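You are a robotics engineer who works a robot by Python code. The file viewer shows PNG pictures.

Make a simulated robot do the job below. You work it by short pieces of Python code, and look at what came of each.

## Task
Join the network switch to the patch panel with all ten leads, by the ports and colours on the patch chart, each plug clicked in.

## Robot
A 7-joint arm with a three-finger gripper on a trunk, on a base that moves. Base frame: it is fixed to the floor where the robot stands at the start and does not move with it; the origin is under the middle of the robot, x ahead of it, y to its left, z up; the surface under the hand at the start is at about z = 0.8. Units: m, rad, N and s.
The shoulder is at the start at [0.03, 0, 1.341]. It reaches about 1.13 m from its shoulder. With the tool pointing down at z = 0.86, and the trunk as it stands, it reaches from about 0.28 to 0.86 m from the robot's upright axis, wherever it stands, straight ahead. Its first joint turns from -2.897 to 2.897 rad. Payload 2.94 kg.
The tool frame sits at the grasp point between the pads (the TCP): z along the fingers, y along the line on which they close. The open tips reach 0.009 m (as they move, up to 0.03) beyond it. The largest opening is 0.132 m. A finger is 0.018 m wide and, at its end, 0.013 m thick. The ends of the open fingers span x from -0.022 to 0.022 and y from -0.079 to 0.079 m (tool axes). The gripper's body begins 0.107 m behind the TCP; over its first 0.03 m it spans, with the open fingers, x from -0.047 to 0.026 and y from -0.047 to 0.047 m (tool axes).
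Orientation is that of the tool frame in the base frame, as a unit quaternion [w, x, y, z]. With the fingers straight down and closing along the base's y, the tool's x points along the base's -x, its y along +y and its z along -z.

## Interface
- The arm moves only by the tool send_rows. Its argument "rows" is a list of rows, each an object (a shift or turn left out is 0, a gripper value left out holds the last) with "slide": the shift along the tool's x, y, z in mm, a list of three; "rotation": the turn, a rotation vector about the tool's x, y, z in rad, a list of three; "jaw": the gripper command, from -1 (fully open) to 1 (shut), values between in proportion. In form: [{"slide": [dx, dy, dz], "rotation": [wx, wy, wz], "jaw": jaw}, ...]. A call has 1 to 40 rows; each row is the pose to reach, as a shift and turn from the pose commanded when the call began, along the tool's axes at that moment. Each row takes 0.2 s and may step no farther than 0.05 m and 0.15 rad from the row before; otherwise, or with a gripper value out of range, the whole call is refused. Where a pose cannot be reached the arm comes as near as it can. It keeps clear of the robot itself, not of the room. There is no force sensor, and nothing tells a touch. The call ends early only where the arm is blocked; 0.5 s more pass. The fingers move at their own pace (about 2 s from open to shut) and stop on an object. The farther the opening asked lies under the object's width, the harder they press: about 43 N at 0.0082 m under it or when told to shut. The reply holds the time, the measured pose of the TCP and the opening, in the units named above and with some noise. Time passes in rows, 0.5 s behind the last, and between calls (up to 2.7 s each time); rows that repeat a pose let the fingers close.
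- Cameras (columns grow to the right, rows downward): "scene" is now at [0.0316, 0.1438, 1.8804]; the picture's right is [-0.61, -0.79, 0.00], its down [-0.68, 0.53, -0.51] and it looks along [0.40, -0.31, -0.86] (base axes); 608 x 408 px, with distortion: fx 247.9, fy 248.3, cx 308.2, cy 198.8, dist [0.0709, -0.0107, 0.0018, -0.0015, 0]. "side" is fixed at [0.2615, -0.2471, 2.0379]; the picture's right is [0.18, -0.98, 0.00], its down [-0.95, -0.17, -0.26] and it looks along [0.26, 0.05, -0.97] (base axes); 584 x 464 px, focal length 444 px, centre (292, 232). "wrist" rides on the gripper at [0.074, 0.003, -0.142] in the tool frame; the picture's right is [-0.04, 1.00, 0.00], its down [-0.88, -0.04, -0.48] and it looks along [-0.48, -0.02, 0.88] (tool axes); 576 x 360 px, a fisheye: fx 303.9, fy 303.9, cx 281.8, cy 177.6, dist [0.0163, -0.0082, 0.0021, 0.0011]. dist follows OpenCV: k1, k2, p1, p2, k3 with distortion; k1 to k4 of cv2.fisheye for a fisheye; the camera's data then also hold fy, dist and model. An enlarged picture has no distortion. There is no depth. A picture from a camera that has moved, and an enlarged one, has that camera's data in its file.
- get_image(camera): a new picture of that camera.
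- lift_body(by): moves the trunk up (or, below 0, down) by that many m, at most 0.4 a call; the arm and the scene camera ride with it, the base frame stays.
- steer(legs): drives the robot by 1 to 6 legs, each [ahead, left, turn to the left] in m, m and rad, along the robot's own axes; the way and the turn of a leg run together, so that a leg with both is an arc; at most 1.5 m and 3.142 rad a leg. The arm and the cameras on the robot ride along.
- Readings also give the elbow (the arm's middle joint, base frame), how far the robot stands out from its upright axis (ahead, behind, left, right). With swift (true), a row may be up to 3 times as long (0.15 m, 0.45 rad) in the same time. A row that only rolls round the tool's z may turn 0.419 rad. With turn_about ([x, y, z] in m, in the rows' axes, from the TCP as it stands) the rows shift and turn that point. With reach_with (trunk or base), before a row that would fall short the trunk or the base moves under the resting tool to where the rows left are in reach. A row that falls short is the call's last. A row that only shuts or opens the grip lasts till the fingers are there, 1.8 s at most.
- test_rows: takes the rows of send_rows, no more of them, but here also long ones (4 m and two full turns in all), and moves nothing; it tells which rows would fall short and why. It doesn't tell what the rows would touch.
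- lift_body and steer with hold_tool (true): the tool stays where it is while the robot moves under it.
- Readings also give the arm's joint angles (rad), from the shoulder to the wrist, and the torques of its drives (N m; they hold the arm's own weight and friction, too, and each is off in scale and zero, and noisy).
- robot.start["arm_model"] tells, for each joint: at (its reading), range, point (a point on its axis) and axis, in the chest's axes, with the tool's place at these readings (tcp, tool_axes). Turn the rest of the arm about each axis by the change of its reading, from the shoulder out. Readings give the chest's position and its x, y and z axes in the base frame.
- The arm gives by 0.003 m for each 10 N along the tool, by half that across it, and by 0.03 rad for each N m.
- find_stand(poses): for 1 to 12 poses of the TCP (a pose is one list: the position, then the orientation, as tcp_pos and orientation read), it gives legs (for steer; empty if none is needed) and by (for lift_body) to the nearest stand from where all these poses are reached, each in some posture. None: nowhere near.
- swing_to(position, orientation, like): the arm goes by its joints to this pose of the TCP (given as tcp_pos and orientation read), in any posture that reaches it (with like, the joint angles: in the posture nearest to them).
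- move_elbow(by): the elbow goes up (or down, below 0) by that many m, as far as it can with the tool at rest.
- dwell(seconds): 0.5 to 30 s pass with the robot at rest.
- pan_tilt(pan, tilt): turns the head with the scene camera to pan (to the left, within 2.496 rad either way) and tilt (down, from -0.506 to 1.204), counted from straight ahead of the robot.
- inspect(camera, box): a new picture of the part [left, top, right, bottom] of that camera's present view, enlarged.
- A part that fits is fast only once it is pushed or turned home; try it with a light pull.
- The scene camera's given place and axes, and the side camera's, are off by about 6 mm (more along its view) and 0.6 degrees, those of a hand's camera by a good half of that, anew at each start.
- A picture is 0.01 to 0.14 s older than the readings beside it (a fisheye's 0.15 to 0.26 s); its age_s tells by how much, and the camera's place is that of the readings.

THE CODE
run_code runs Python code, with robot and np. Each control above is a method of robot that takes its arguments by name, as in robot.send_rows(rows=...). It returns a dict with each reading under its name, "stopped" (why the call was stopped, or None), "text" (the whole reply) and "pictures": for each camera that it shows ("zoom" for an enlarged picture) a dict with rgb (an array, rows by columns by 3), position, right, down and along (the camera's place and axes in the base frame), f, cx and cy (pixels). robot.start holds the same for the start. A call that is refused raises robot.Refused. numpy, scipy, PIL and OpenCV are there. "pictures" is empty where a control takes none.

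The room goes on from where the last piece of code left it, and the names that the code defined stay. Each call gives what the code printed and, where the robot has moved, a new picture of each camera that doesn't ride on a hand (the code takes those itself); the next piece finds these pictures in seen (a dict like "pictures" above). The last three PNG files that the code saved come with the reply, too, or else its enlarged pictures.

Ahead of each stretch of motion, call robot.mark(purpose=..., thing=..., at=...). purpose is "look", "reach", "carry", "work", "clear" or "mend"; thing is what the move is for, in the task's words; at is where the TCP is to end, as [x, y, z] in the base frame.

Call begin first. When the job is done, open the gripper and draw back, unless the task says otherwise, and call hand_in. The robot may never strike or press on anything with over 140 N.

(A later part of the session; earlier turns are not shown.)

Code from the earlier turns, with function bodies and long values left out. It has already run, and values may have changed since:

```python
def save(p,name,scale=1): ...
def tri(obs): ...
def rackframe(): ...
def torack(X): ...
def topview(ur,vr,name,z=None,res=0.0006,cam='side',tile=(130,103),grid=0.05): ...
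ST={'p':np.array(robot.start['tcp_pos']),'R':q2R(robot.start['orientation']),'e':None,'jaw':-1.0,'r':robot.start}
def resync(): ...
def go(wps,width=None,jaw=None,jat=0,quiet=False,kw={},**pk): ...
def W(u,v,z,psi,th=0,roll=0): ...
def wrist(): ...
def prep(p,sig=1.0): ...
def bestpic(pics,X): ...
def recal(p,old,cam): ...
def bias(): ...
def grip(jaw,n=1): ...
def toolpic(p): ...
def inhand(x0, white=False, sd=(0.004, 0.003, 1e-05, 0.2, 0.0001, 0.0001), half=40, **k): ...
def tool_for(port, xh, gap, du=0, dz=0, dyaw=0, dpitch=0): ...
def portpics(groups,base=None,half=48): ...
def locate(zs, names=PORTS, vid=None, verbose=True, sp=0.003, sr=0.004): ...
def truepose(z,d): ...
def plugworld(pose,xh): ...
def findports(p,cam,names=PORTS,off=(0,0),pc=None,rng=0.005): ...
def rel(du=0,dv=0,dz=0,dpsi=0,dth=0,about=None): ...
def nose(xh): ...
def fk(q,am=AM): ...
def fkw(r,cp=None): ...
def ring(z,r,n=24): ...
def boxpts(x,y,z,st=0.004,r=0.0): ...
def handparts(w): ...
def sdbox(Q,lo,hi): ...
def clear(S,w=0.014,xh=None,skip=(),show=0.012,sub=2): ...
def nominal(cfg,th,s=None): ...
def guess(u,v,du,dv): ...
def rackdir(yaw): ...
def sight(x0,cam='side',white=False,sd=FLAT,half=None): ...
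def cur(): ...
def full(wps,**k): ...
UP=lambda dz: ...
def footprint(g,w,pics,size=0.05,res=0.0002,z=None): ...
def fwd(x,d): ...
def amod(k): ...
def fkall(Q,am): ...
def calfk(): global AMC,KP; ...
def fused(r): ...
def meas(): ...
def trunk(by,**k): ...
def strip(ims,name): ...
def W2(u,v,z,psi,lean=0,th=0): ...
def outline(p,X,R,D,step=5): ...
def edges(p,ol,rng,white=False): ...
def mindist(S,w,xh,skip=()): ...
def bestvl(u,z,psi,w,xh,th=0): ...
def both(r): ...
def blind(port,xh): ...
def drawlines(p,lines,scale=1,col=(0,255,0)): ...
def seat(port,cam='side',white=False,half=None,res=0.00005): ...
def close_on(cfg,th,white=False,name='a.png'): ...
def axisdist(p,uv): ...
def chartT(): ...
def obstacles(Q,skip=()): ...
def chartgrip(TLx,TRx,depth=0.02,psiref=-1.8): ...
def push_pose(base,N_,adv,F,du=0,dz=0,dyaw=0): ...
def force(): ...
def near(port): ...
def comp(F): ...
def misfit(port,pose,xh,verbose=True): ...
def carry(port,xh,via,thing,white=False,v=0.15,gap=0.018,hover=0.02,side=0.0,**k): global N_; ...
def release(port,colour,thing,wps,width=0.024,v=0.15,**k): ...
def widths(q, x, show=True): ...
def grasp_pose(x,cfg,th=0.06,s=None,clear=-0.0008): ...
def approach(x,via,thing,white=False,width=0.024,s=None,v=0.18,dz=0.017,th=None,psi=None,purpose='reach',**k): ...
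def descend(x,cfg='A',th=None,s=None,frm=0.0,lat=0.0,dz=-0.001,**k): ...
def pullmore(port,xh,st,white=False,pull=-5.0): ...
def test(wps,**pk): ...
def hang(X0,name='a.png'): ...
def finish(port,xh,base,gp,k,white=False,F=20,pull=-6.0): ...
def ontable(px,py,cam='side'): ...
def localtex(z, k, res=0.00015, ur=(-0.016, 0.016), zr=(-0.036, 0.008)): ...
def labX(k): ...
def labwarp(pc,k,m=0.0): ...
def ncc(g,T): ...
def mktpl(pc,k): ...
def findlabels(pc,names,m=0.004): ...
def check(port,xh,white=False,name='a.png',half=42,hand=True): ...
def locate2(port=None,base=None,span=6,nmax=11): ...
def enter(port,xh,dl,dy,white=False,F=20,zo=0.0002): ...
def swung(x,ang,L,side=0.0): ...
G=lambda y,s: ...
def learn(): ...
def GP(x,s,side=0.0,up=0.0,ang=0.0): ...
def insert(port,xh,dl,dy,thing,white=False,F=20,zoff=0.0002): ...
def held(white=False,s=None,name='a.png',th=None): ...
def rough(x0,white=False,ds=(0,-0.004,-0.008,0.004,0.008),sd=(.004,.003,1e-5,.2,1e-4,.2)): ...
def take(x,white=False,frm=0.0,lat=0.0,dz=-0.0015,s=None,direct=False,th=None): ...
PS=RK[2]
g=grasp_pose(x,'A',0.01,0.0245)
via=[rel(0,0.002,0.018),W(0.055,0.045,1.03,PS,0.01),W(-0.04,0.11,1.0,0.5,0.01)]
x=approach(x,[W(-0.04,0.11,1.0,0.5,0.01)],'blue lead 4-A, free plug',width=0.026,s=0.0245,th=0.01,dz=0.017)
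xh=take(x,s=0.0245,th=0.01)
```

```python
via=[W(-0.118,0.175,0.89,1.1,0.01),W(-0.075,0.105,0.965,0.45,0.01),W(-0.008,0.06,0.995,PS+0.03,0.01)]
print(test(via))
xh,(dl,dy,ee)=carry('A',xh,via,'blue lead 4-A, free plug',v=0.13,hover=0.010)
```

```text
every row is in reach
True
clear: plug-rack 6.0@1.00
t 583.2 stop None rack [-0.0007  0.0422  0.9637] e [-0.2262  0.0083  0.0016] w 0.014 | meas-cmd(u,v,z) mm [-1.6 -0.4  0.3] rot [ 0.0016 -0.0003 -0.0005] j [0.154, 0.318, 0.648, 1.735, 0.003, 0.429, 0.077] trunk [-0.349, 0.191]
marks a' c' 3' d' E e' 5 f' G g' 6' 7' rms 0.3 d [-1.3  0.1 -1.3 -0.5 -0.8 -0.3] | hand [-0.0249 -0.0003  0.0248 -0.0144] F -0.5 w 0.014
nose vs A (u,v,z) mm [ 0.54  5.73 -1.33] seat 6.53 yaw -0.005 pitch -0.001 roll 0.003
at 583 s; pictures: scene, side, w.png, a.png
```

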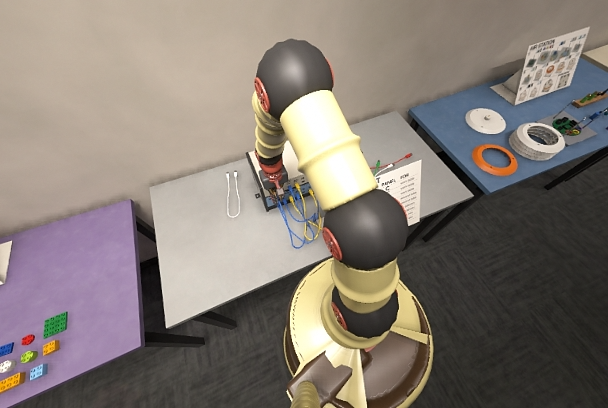

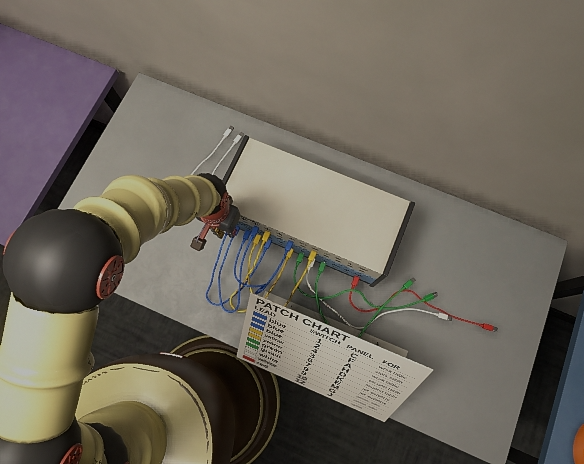

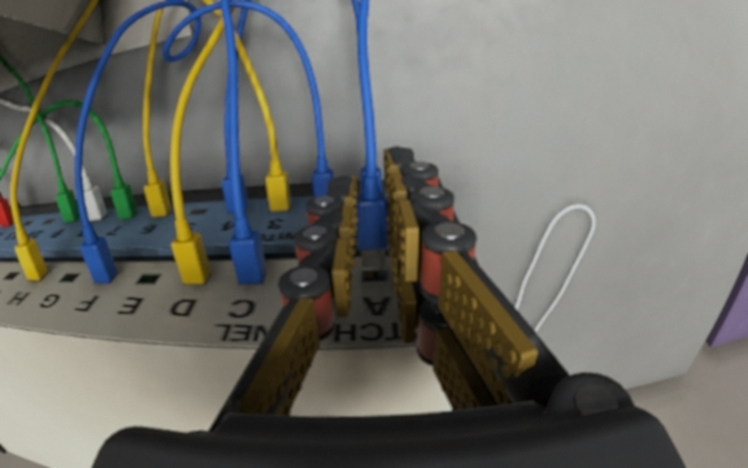

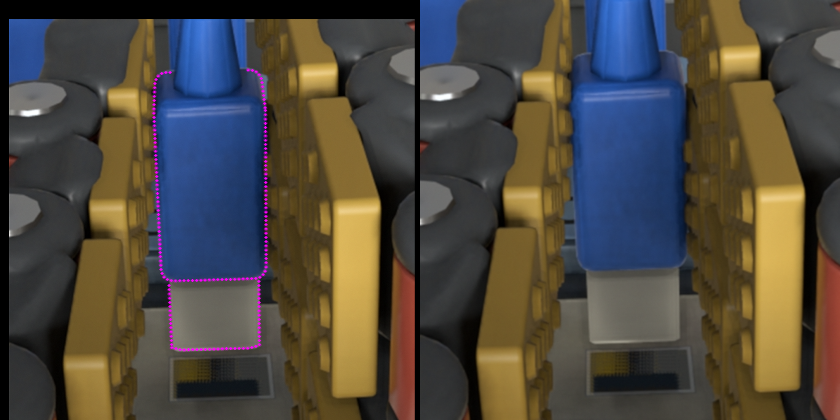

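```python
ok,xh,st=insert('A',xh,dl,dy,'blue lead 4-A, free plug')
print(ok)
```

```text
marks a' c' 3' d' E e' 5 f' G g' 6' 7' rms 0.2 d [-0.8  1.1  0.5 -1.2 -1.2 -0.6] | hand [-0.0249 -0.0003  0.0248 -0.0158] F -0.5 w 0.014
nose vs A (u,v,z) mm [ 0.67  1.   -1.35] seat 1.81 yaw 0.003 pitch -0.002 roll 0.002
marks a' c' 3' d' E e' 5 f' G g' 6' 7' rms 0.3 d [-1.3  0.8  0.4  0.8 -3.1 -0.2] | hand [-0.0249 -0.0003  0.0248 -0.0164] F -0.3 w 0.014
nose vs A (u,v,z) mm [0.86 2.06 0.14] seat 1.98 yaw 0.002 pitch -0.001 roll 0.002
marks a' c' 3' d' E e' 5 f' G g' 6' 7' rms 0.3 d [ 0.6 -0.7 -0.5 -1.5 -0.1 -0. ] | hand [-0.0248 -0.0004  0.0248 -0.0186] F 2.4 w 0.014
nose vs A (u,v,z) mm [-0.06 -3.72  1.22] seat -4.46 yaw -0.009 pitch -0.005 roll 0.000
marks a' c' 3' d' E e' 5 f' G g' 6' rms 0.3 d [-0.3 -0.5  0.2  0.5 -1.4  0.4] | hand [-0.0248 -0.0005  0.0248 -0.029 ] F 17.3 w 0.014
nose vs A (u,v,z) mm [  0.11 -11.51   1.  ] seat -12.11 yaw -0.019 pitch 0.003 roll 0.001
marks a' c' 3' d' E e' 5 f' G g' 6' rms 0.3 d [-0.9  0.8 -0.2 -0.3 -1.7 -0.6] | hand [-0.0248 -0.0006  0.0248 -0.0313] F -2.4 w 0.014
nose vs A (u,v,z) mm [  0.12 -11.56   0.8 ] seat -12.04 yaw -0.020 pitch -0.001 roll 0.000
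HELD pull -4.2
True
at 589 s; pictures: scene, side, a.png, b.png
```

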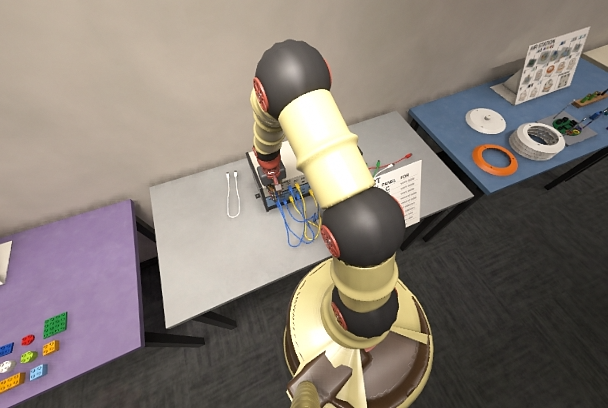

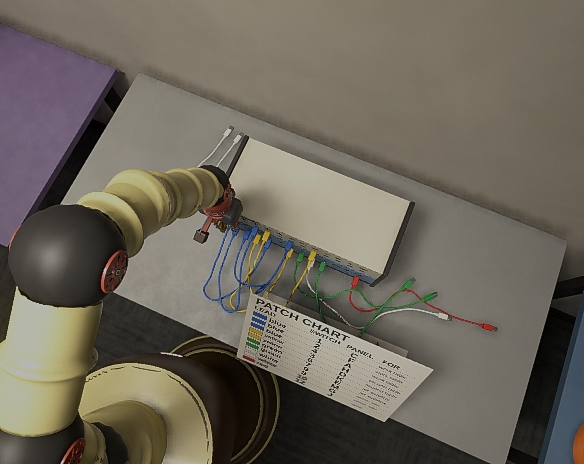

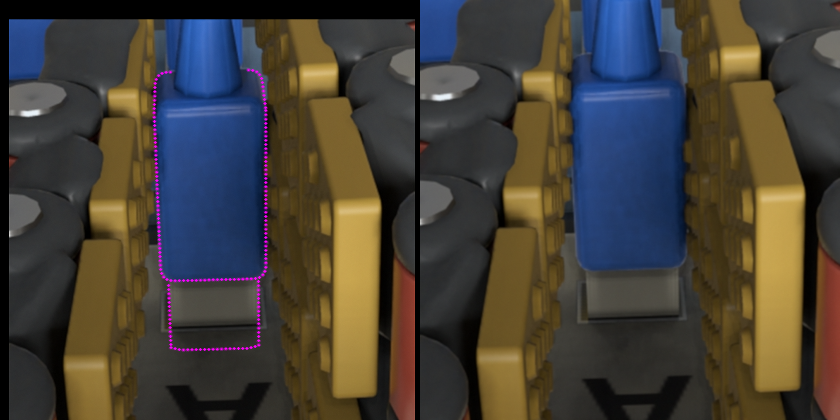

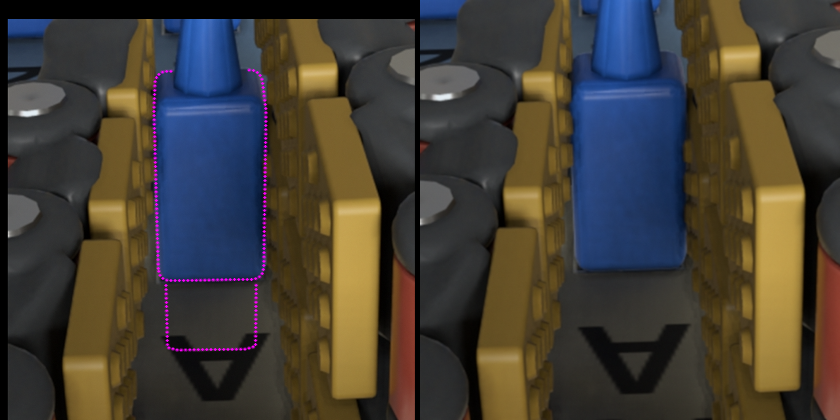

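```python
_=topview((-0.30,0.0),(-0.35,0.02),'a.png',res=0.0005,cam='scene',tile=(100,68))
_=topview((0.1,0.88),(-0.2,0.32),'b.png',res=0.0006)
xa,im=sight(guess(-0.165,-0.28,0.15,-1),'side',white=True)
xb,im2=sight(guess(-0.128,-0.272,0.2,-1),'side',white=True)
xa2,im3=sight(xa,'scene',white=True);xb2,im4=sight(xb,'scene',white=True)
strip([im,im2,im3,im4],'c.png')
```

```text
side plug [-0.1652 -0.2786  0.8047] dir [ 0.1894 -0.9819] ang [-0.4261  0.      0.    ] rms 0.48
side plug [-0.1277 -0.2718  0.8047] dir [ 0.2209 -0.9753] ang [-0.4583  0.      0.    ] rms 0.47
scene plug [-0.1654 -0.2777  0.8047] dir [ 0.1707 -0.9853] ang [-0.407  0.     0.   ] rms 0.91
scene plug [-0.1278 -0.2707  0.8047] dir [ 0.2081 -0.9781] ang [-0.4451  0.      0.    ] rms 0.91
at 589 s; pictures: a.png, b.png, c.png
```

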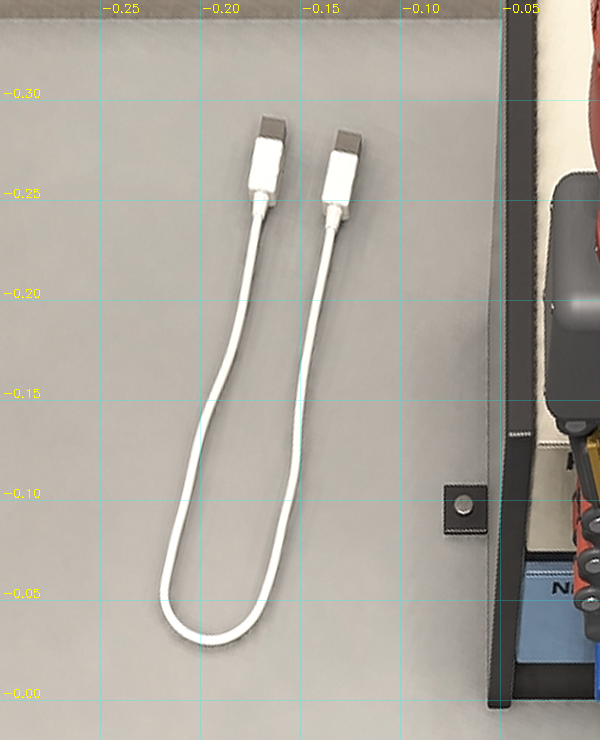

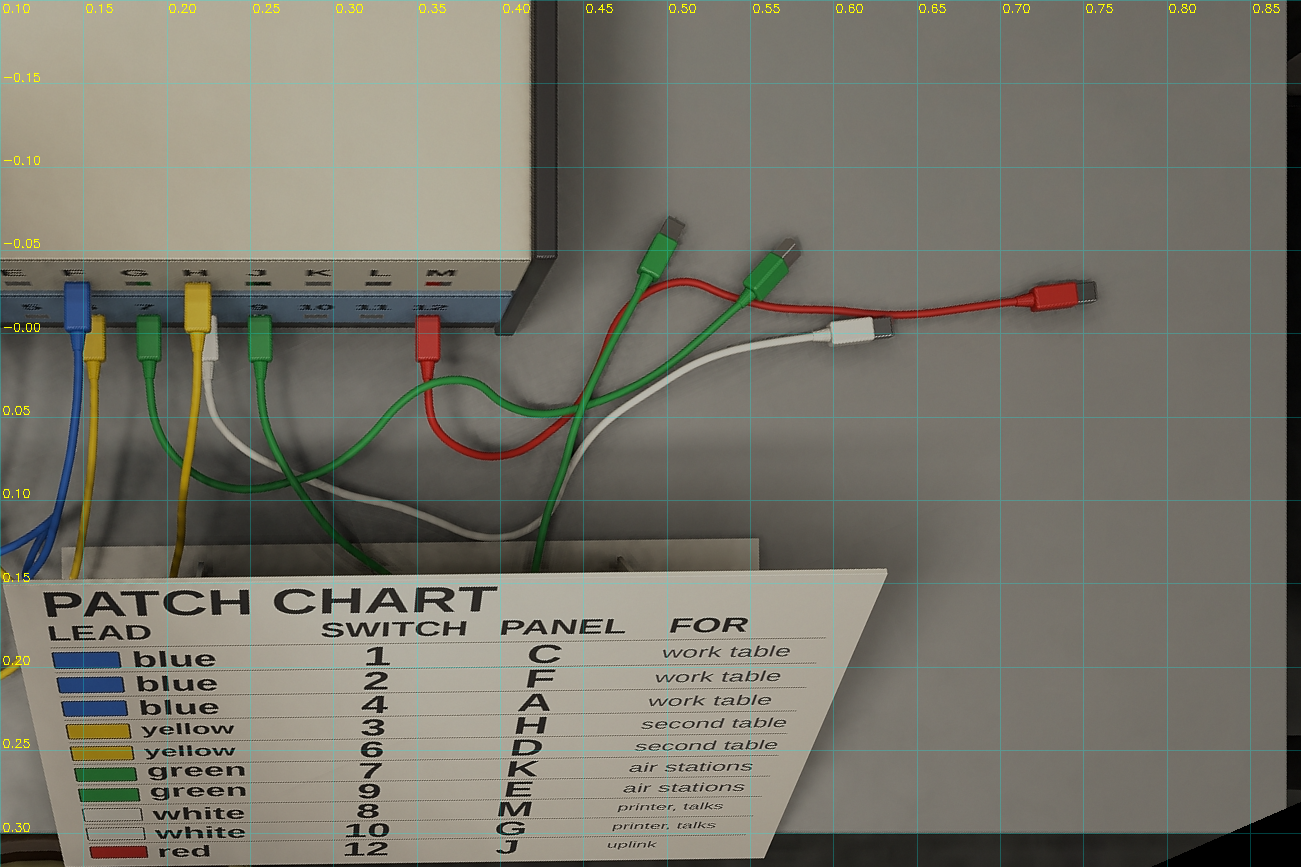

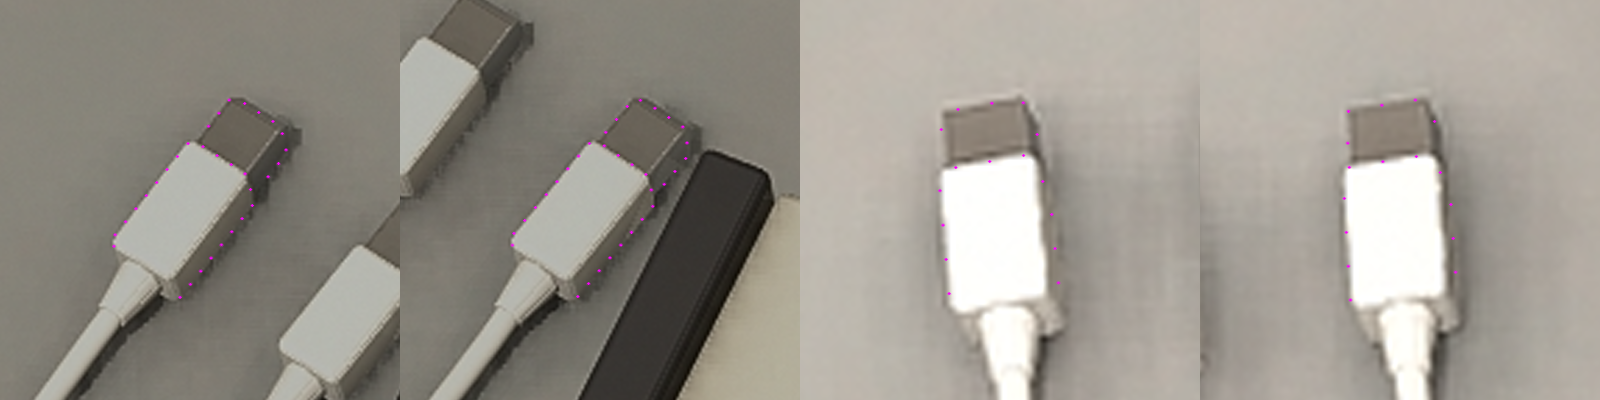

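```python
g=grasp_pose(xb,'A',0.06,0.025); print(g,torack(g[:3]))
via=[rel(0,0.002,0.018),W(-0.01,0.04,1.03,PS,0.01),W(-0.13,-0.02,1.05,PS-0.1,0.04),W(-0.14,-0.2,0.98,-0.45,0.06)]
print(test(via+[g+UP(0.05),g]))
c=clear(full(via+[g+UP(0.05),g])[1:],0.024,skip=('A',))
```

```text
[ 0.8302  0.0369  0.8298 -0.4583  0.06    0.    ] [-0.1335 -0.246   0.8298]
every row is in reach
True
clear: finger-table -0.5@1.00, finger-rack 6.5@0.16
at 589 s; pictures: scene, side
```

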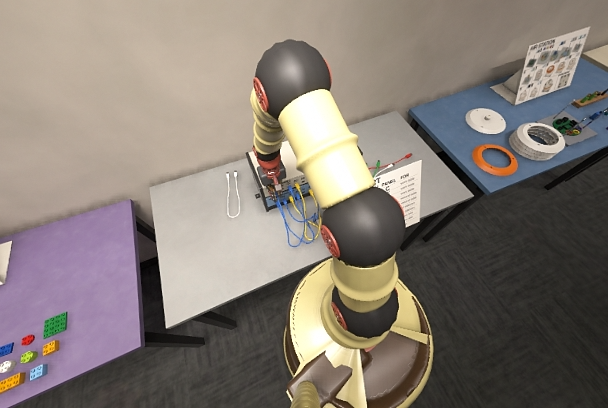

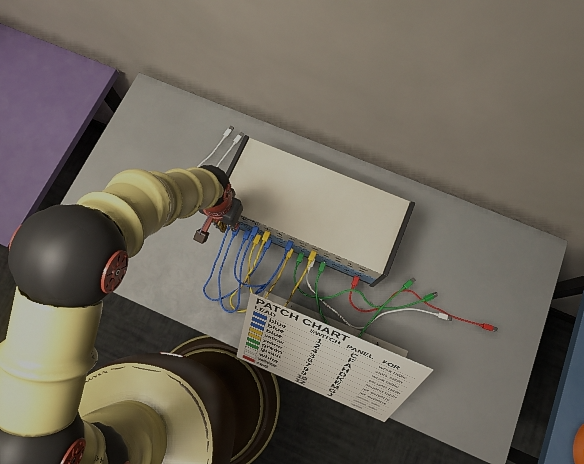

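```python
release('A','blue','blue lead 4-A',[W(-0.006,0.04,1.02,PS,0.01)],width=0.023)
x=approach(xb,[W(-0.13,-0.02,1.05,PS-0.1,0.04),W(-0.14,-0.2,0.98,-0.45,0.06)],'white lead 10-G, first plug',white=True,width=0.023,s=0.025,th=0.06,dz=0.02)
```

```text
clear: finger-rack 7.1@0.00
t 590.0 stop None rack [-0.0014  0.0276  0.9663] e [-0.2225  0.0003  0.0012] w 0.0196 | meas-cmd(u,v,z) mm [-1.1 -1.  -0.2] rot [0.0018 0.0022 0.003 ] j [0.154, 0.342, 0.632, 1.698, 0.005, 0.464, 0.072] trunk [-0.349, 0.191]
t 591.5 stop None rack [-0.0052  0.0396  1.0198] e [-0.2332  0.0113 -0.0014] w 0.0222 | meas-cmd(u,v,z) mm [ 0.8 -0.4 -0.2] rot [-0.0017 -0.0009  0.0023] j [0.141, 0.23, 0.602, 1.766, -0.003, 0.529, 0.103] trunk [-0.349, 0.191]
clear: finger-rack 3.8@0.10
t 595.4 stop None rack [-0.1356 -0.2452  0.8501] e [-0.4505  0.0592  0.0038] w 0.0222 | meas-cmd(u,v,z) mm [-1.2  0.3  0.2] rot [ 0.0038 -0.001   0.0079] j [0.009, 1.183, 0.286, 0.777, -0.03, 0.833, 0.469] trunk [-0.349, 0.191]
wrist plug [-0.1289 -0.2711  0.8047] dir [ 0.205  -0.9788] ang [-0.442 -0.     0.   ] rms 0.34
at 595 s; pictures: scene, side, a.png
```

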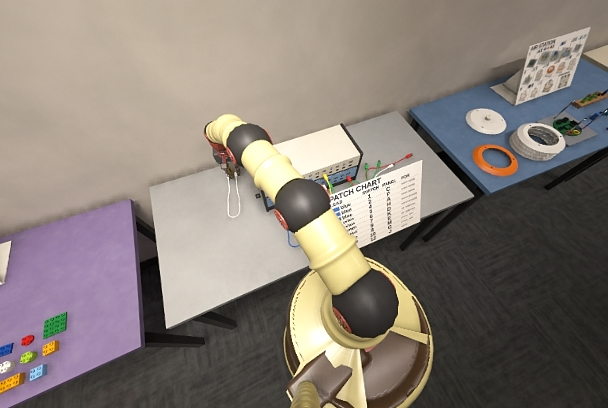

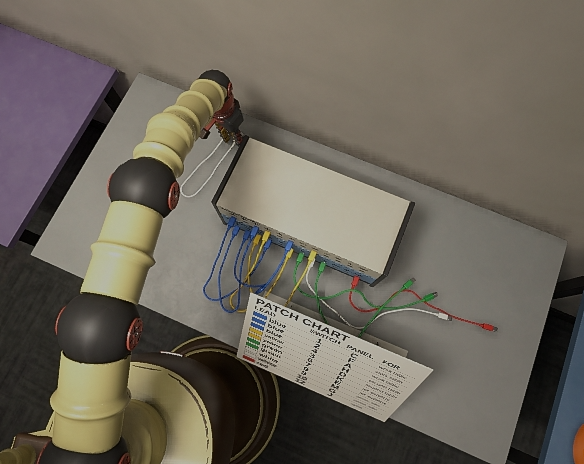

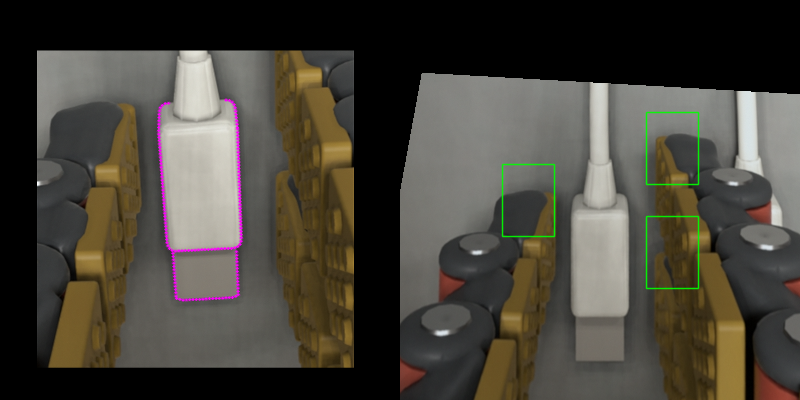

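```python
xh=take(x,white=True,s=0.025,th=0.06)
```

```text
t 597.8 stop None rack [-0.1355 -0.2469  0.8282] e [-0.4444  0.0562  0.0061] w 0.0137 | meas-cmd(u,v,z) mm [-2.3 -1.4  0.1] rot [0.009  0.0003 0.0016] j [0.012, 1.248, 0.239, 0.77, -0.023, 0.824, 0.456] trunk [-0.349, 0.191]
in hand [-0.0236 -0.0005  0.027  -0.0265 -0.0581 -0.    ] rms 0.30 z by readings 0.0259 z-free 0.0267 w 0.0137 tq [1.18, -26.73, -30.02, -11.22]
at 598 s; pictures: scene, side, a.png
```

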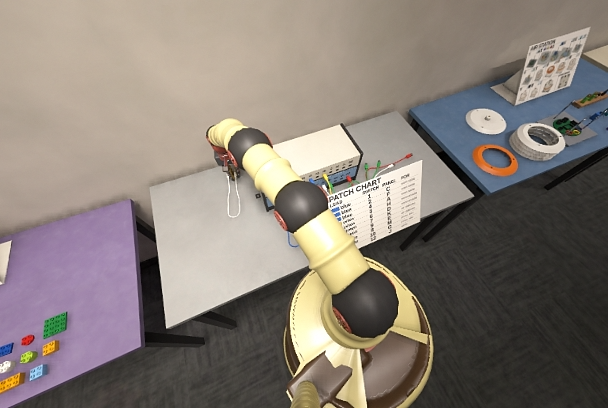

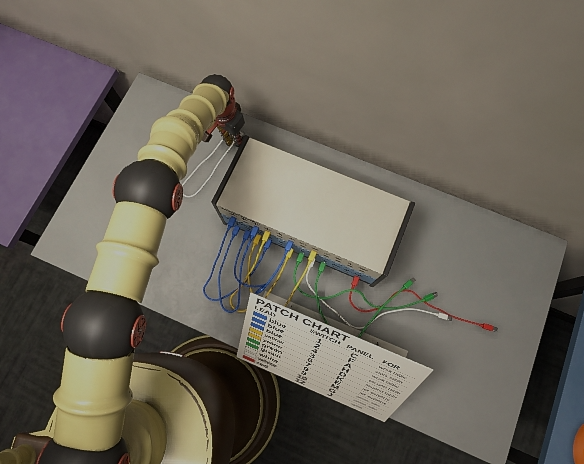

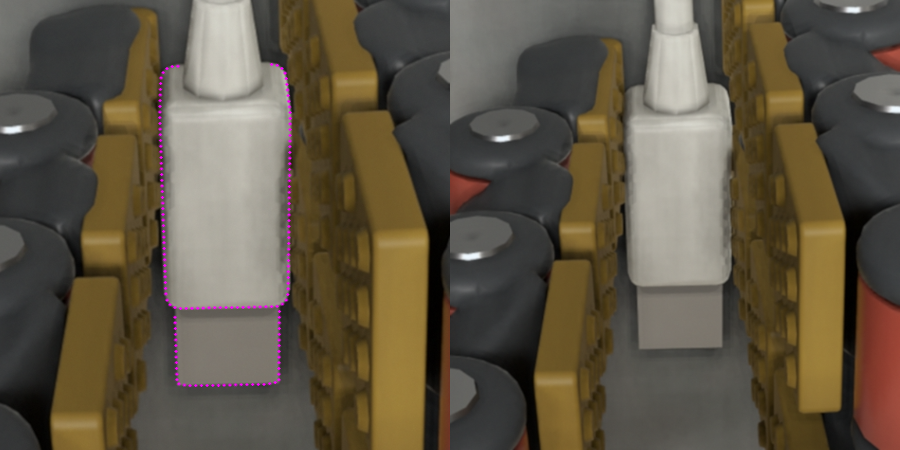

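```python
wps=[W(-0.145,-0.235,0.89,-0.42,0.06),W(-0.185,-0.17,1.10,-0.2,0.06),W(-0.19,-0.08,1.36,0.3,0.06),W(-0.13,0.0,1.56,0.7,0.06)]
print(test(wps)); c=clear(full(wps)[1:],xh=xh)
```

```text
every row is in reach
True
clear: finger-table 5.2@0.00, plug-table 5.3@0.00
at 598 s; pictures: scene, side
```

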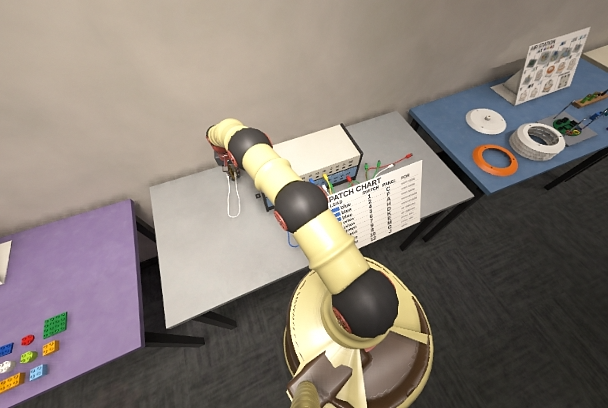

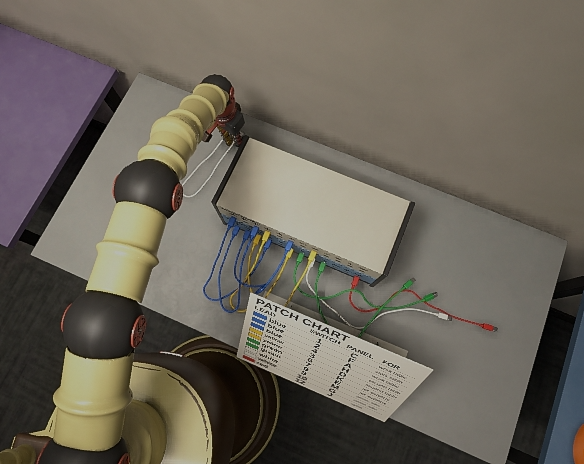

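```python
robot.mark(purpose='carry',thing='white lead 10-G, first plug',at=[float(v) for v in tool_for(10,xh,0.018)[:3]])
r=go(wps,v=0.2,rad=0.04)
p,R=meas(); print(torack(p))
P=hang(p+R[:,0]*0.05-np.array([0,0,0.49]),'a.png')
```

```text
t 603.1 stop None rack [-0.1284 -0.0009  1.5618] e [0.6964 0.0596 0.0029] w 0.0137 | meas-cmd(u,v,z) mm [ 1.6 -0.9  1.8] rot [ 0.0019  0.0021 -0.0036] j [-0.051, 0.243, 0.012, 1.11, 0.038, 1.724, -0.632] trunk [-0.349, 0.191]
[-0.1284 -0.0009  1.5618]
at 605 s; pictures: scene, side, a.png
```

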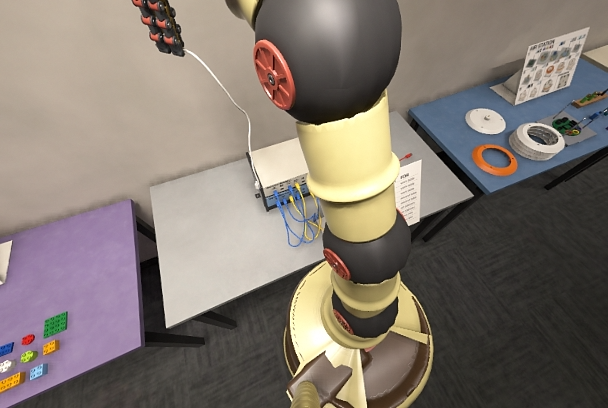

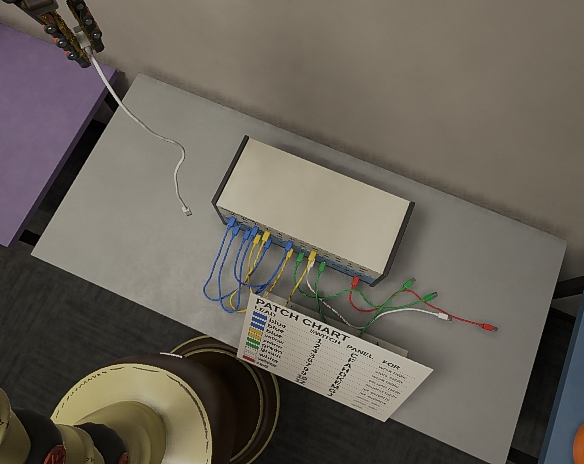

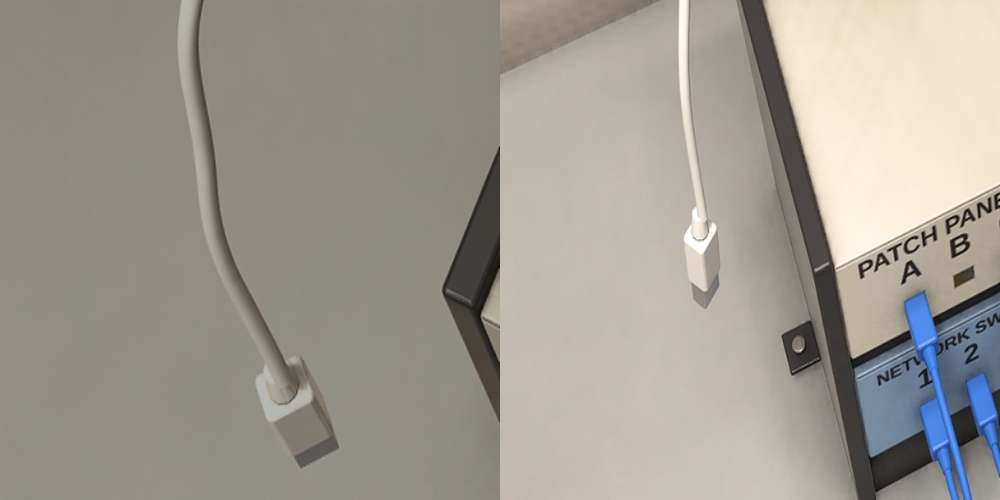

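```python
X,e=tri([(P[0],(318*584/500,455*464/500)),(P[1],(206*608/500,303*410/500))]); print(torack(X),e)
X2,e=tri([(P[0],(283*584/500,385*464/500)),(P[1],(200*608/500,232*410/500))]); print(torack(X2),e)
o,n,t=rackframe(); bx=ST['r']['robot x, y, heading']; print(bx,torack([bx[0],bx[1],0]))
b0=torack([bx[0],bx[1],0]); dxy=t*(0.38-b0[0])-n*(0.574-b0[1]); c_,s_=np.cos(bx[2]),np.sin(bx[2])
leg=[float(c_*dxy[0]+s_*dxy[1]),float(-s_*dxy[0]+c_*dxy[1]),0.0]; print(leg, torack(np.r_[bx[:2],0]+dxy))
```

```text
[-0.0893  0.0422  1.0388] [0.03322615368992984, 0.033226153689929865]
[-0.0869  0.0417  1.0842] [0.028803753254900078, 0.02880375325489979]
[-0.0056, 0.0466, 0.011] [0.052 0.569 0.   ]
[-0.08487427916869589, -0.3168532395188726, 0.0] [0.38  0.574 0.   ]
at 605 s; pictures: none, as the robot has not moved
```

```python
r=robot.steer(legs=[leg]); ST['r']=r; resync(); print(r['stopped'])
bx=r['robot x, y, heading']; print(bx,torack([bx[0],bx[1],0]),torack(meas()[0]),cur(),r['joint angles'])
```

```text
None
[-0.0882, -0.2703, 0.009] [0.3794 0.5754 0.    ] [0.1954 0.0088 1.5613] [ 0.5057 -0.2235  1.5613  0.6967  0.0593  0.0033] [-0.051, 0.244, 0.012, 1.11, 0.038, 1.724, -0.632]
at 612 s; pictures: scene, side
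```

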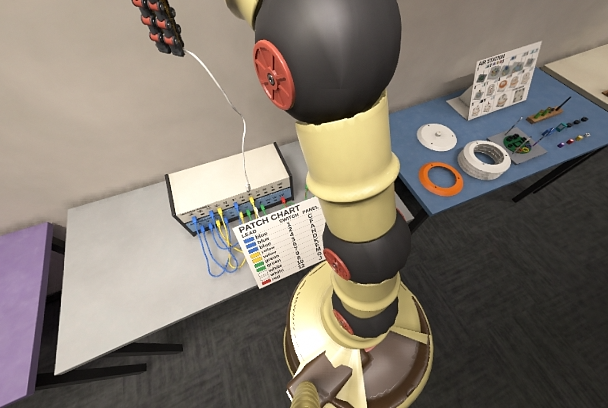

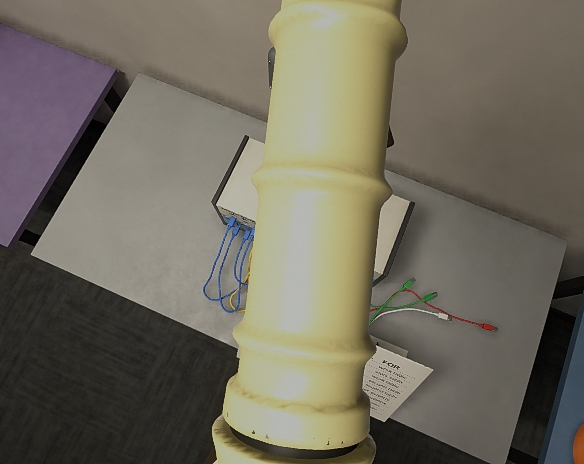

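```python
PH=PS+np.pi/2
wps=[W(0.47,0.03,1.555,1.15,0.06),W(0.63,0.055,1.46,PH,0.06),W(0.66,0.06,1.345,PH,0.06)]
print(test(wps)); c=clear(full(wps)[1:],xh=xh)
r=go(wps,v=0.17,rad=0.05)
p,R=meas()
P=hang(p+R[:,0]*0.055-np.array([0,0,0.49]),'a.png')
save(wrist(),'w.png',1.3)
```

```text
every row is in reach
True
clear: 
t 619.7 stop None rack [0.6592 0.061  1.3452] e [ 1.3323  0.0595 -0.0017] w 0.0137 | meas-cmd(u,v,z) mm [-0.8  1.   0.2] rot [-0.0009 -0.0015 -0.0029] j [0.805, 0.152, 0.257, 1.452, 0.054, 1.307, -2.145] trunk [-0.349, 0.191]
at 622 s; pictures: scene, side, a.png, w.png
```

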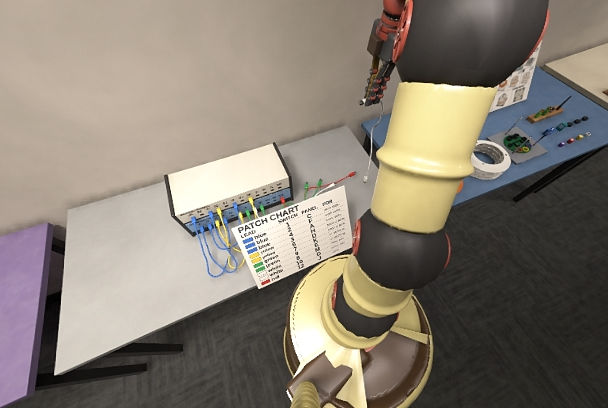

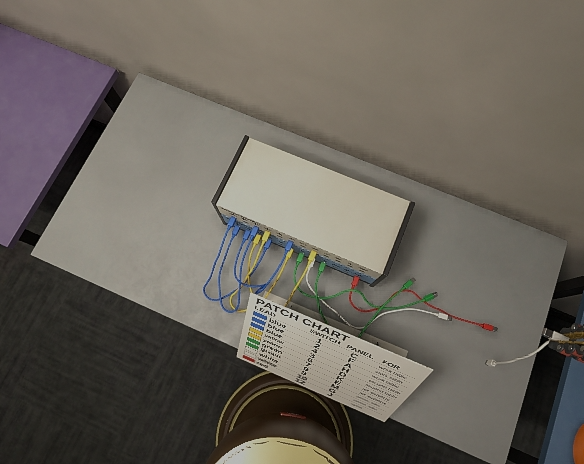

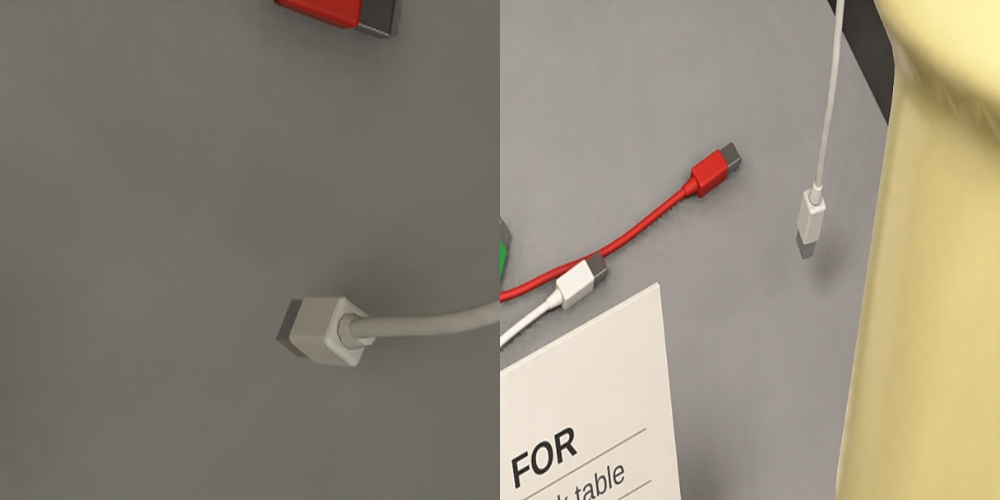

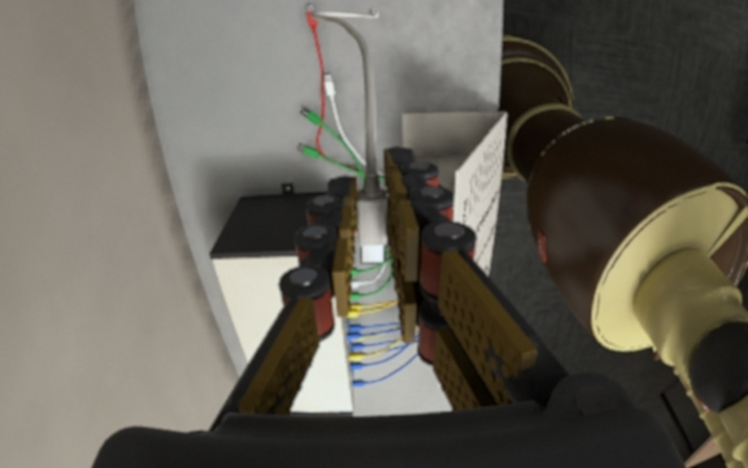

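```python
via=[W(0.658,0.06,1.312,PH,0.06),W(0.61,0.06,1.255,PH,0.06),W(0.45,0.058,1.10,PH-0.1,0.06),W(0.34,0.055,1.0,0.55,0.06),W(0.295,0.052,0.955,PS+0.05,0.06)]
print(test(via))
xh,(dl,dy,ee)=carry(10,xh,via,'white lead 10-G, first plug',white=True,v=0.12,hover=0.025)
```

```text
every row is in reach
True
clear: finger-plugs 4.8@0.98, plug-rack 6.0@1.00, box-rack 9.2@1.00
t 629.4 stop None rack [0.2887 0.0416 0.8805] e [-0.2039  0.0561  0.0008] w 0.0137 | meas-cmd(u,v,z) mm [ 0.1 -1.1 -1. ] rot [0.0027 0.0015 0.0052] j [0.08, 0.471, 0.707, 1.648, -0.023, 0.255, 0.154] trunk [-0.349, 0.191]
marks 10 7' 5 5' f' E 4' rms 0.2 d [ 1.  -0.1 -1.   0.3  0.3 -0.7] | hand [-0.0237 -0.0006  0.027  -0.0354] F 0.0 w 0.0137
nose vs 10 (u,v,z) mm [-0.39  4.92 -0.71] seat 5.35 yaw -0.005 pitch -0.002 roll 0.003
at 629 s; pictures: scene, side, w.png, a.png
```

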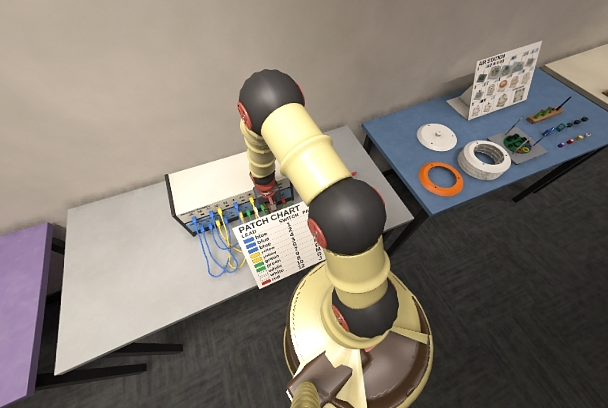

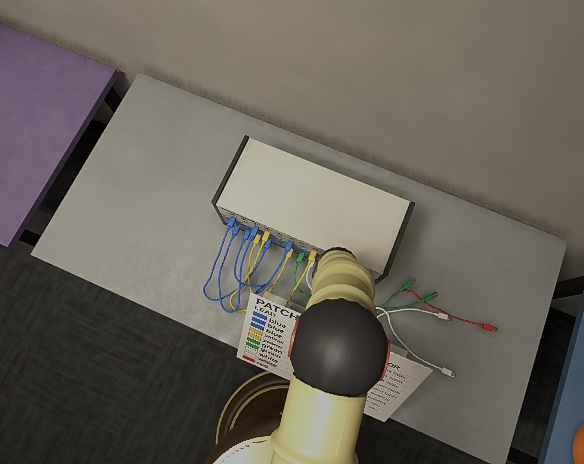

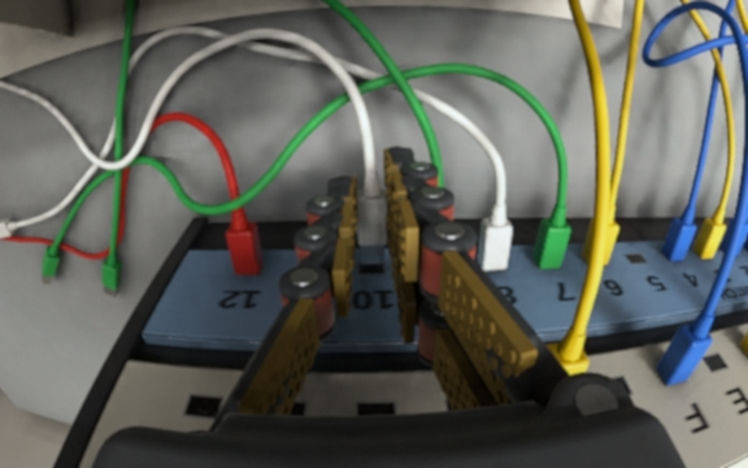

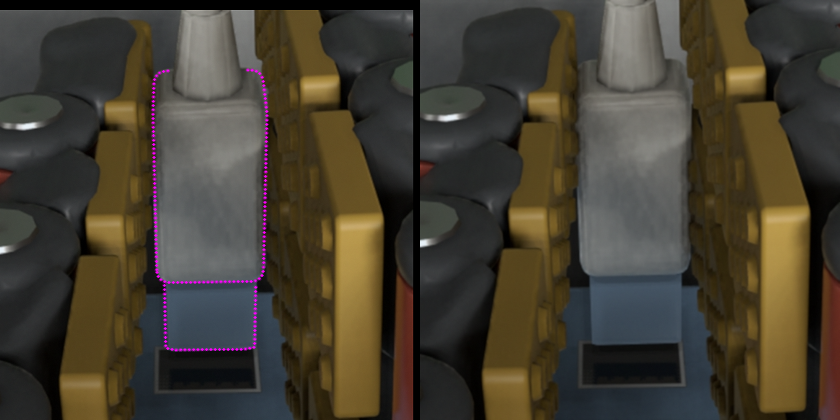

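```python
ok,xh,st=insert(10,xh,dl,dy,'white lead 10-G, first plug',white=True)
print(ok)
```

```text
marks 7' 5 5' f' E 4' rms 0.2 d [ 0.4 -1.4 -0.3 -0.6 -0.5  1.2] | hand [-0.0237 -0.0006  0.027  -0.0323] F -0.0 w 0.0137
nose vs 10 (u,v,z) mm [0.67 2.69 0.32] seat 2.50 yaw -0.001 pitch -0.002 roll 0.002
marks 10' M G 5 5' f' E 4' rms 0.4 d [-0.  -0.1  0.1 -3.8 -0.3  0.2] | hand [-0.0238 -0.0007  0.027  -0.0376] F 4.1 w 0.0137
nose vs 10 (u,v,z) mm [ 0.07 -2.61  0.81] seat -3.10 yaw -0.008 pitch -0.008 roll 0.002
marks 8' M 7' G 5 5' f' 4' rms 0.2 d [ 0.3 -0.6 -0.4 -0.6  0.7  0.7] | hand [-0.0237 -0.0007  0.027  -0.0407] F 18.2 w 0.0137
nose vs 10 (u,v,z) mm [  0.16 -11.56   0.77] seat -12.03 yaw -0.012 pitch 0.010 roll 0.000
marks M 7' G 5 5' f' 4' rms 0.3 d [ 0.7  1.  -0.3 -3.7 -0.7  1. ] | hand [-0.0237 -0.0007  0.027  -0.0412] F -3.7 w 0.0137
nose vs 10 (u,v,z) mm [  0.1  -11.5    0.72] seat -11.93 yaw -0.011 pitch -0.002 roll 0.004
HELD pull -5.3
True
at 634 s; pictures: scene, side, a.png, b.png
```

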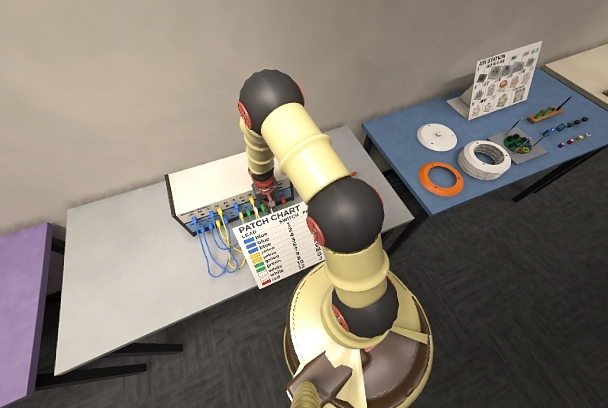

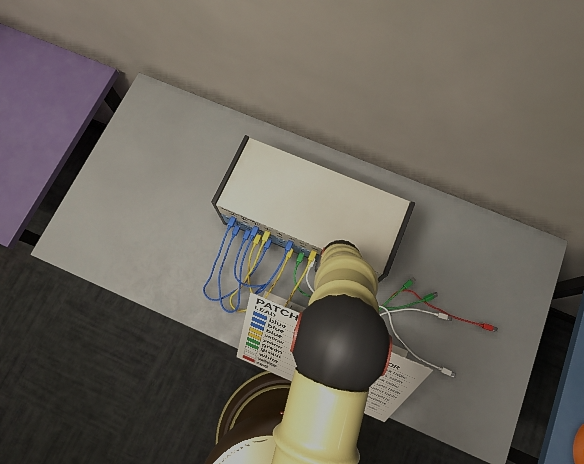

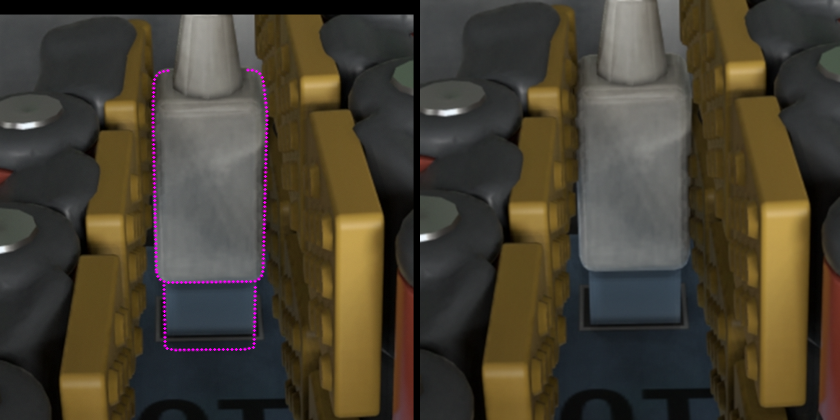

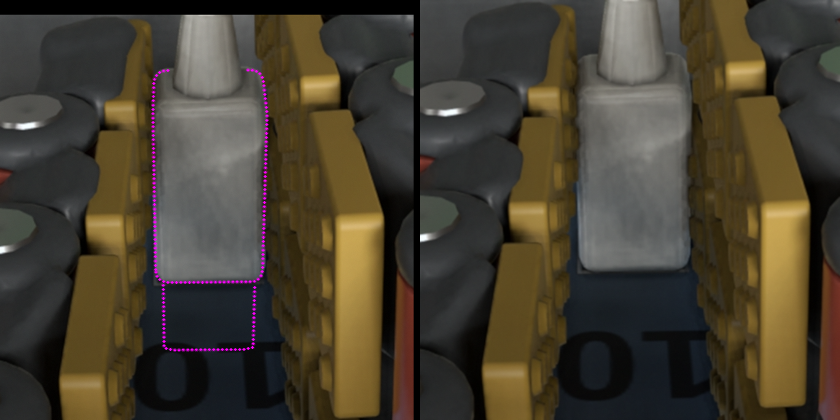

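```python
q=ontable(451,374); print(q)
x,im=sight(guess(q[0],q[1],1,0.05),'side',white=True)
x2,im2=sight(x,'side',white=True,sd=(.01,.01,.003,.3,.3,1.0))
strip([im,im2],'b.png')
_=topview((0.38,0.88),(-0.12,0.32),'a.png',res=0.0006)
g=grasp_pose(x,'A',0.01,0.0245); print(g,torack(g[:3]))
```

```text
[0.6788 0.1332 0.8047]
side plug [0.6779 0.1323 0.8047] dir [1.     0.0097] ang [-1.816  0.     0.   ] rms 0.63
side plug [0.6793 0.1324 0.8045] dir [0.9988 0.0496] ang [-1.8559  0.322   0.0932] rms 0.36
[ 0.279  -0.6399  0.8287 -1.816   0.01    0.    ] [0.6532 0.1321 0.8287]
at 634 s; pictures: b.png, a.png
```

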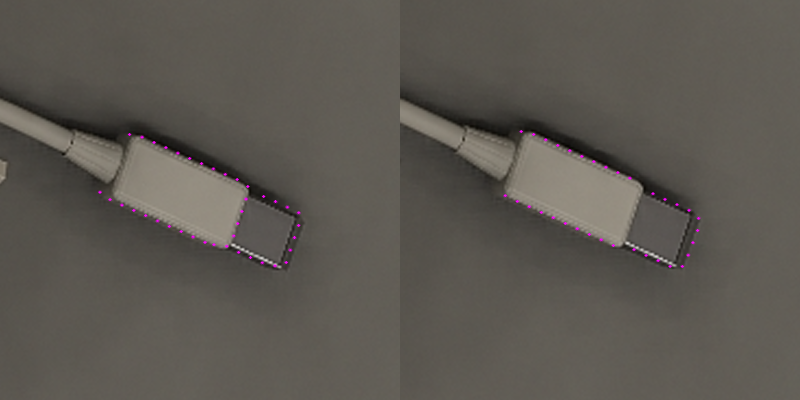

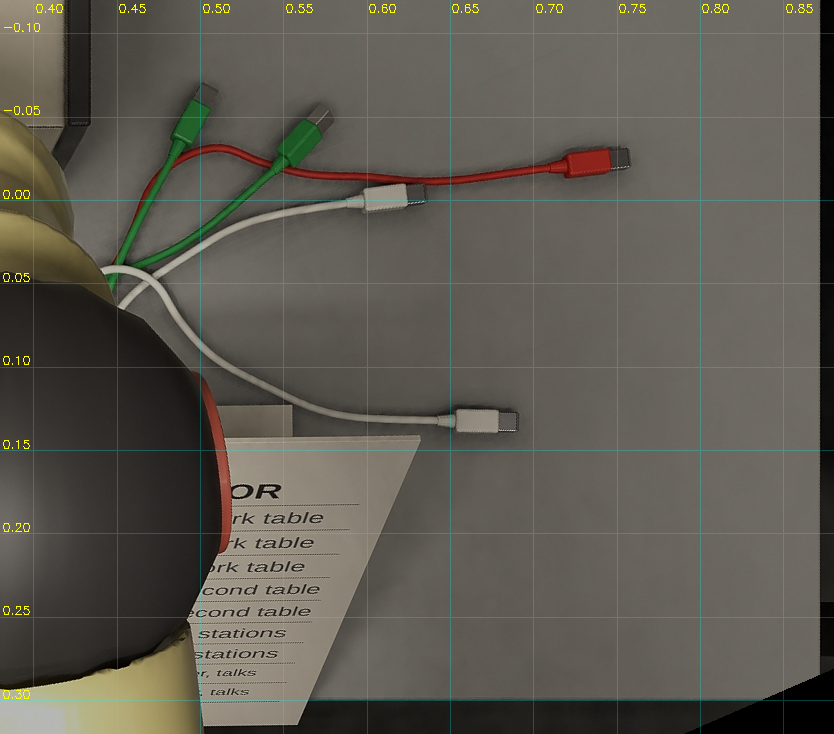

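```python
x[3]=-1.83
via=[W(0.36,0.05,1.03,PS-0.3,0.04),W(0.55,0.06,1.02,-1.3,0.02),W(0.648,0.115,0.95,-1.8,0.01)]
g=grasp_pose(x,'A',0.01,0.0245)
pre=[rel(0,0.002,0.018),W(0.288,0.04,0.96,PS,0.06)]
print(test(pre+via+[g+UP(0.05),g])); c=clear(full(pre+via+[g+UP(0.05),g])[1:],0.024,skip=(10,),show=0.03)
```

```text
every row is in reach
True
clear: finger-table -0.5@1.00, finger-plugs -0.2@0.00, finger-rack 6.6@0.00, body-rack 12.3@0.00, box-rack 16.5@0.00, cam-chart 29.7@0.05
at 634 s; pictures: scene, side
```

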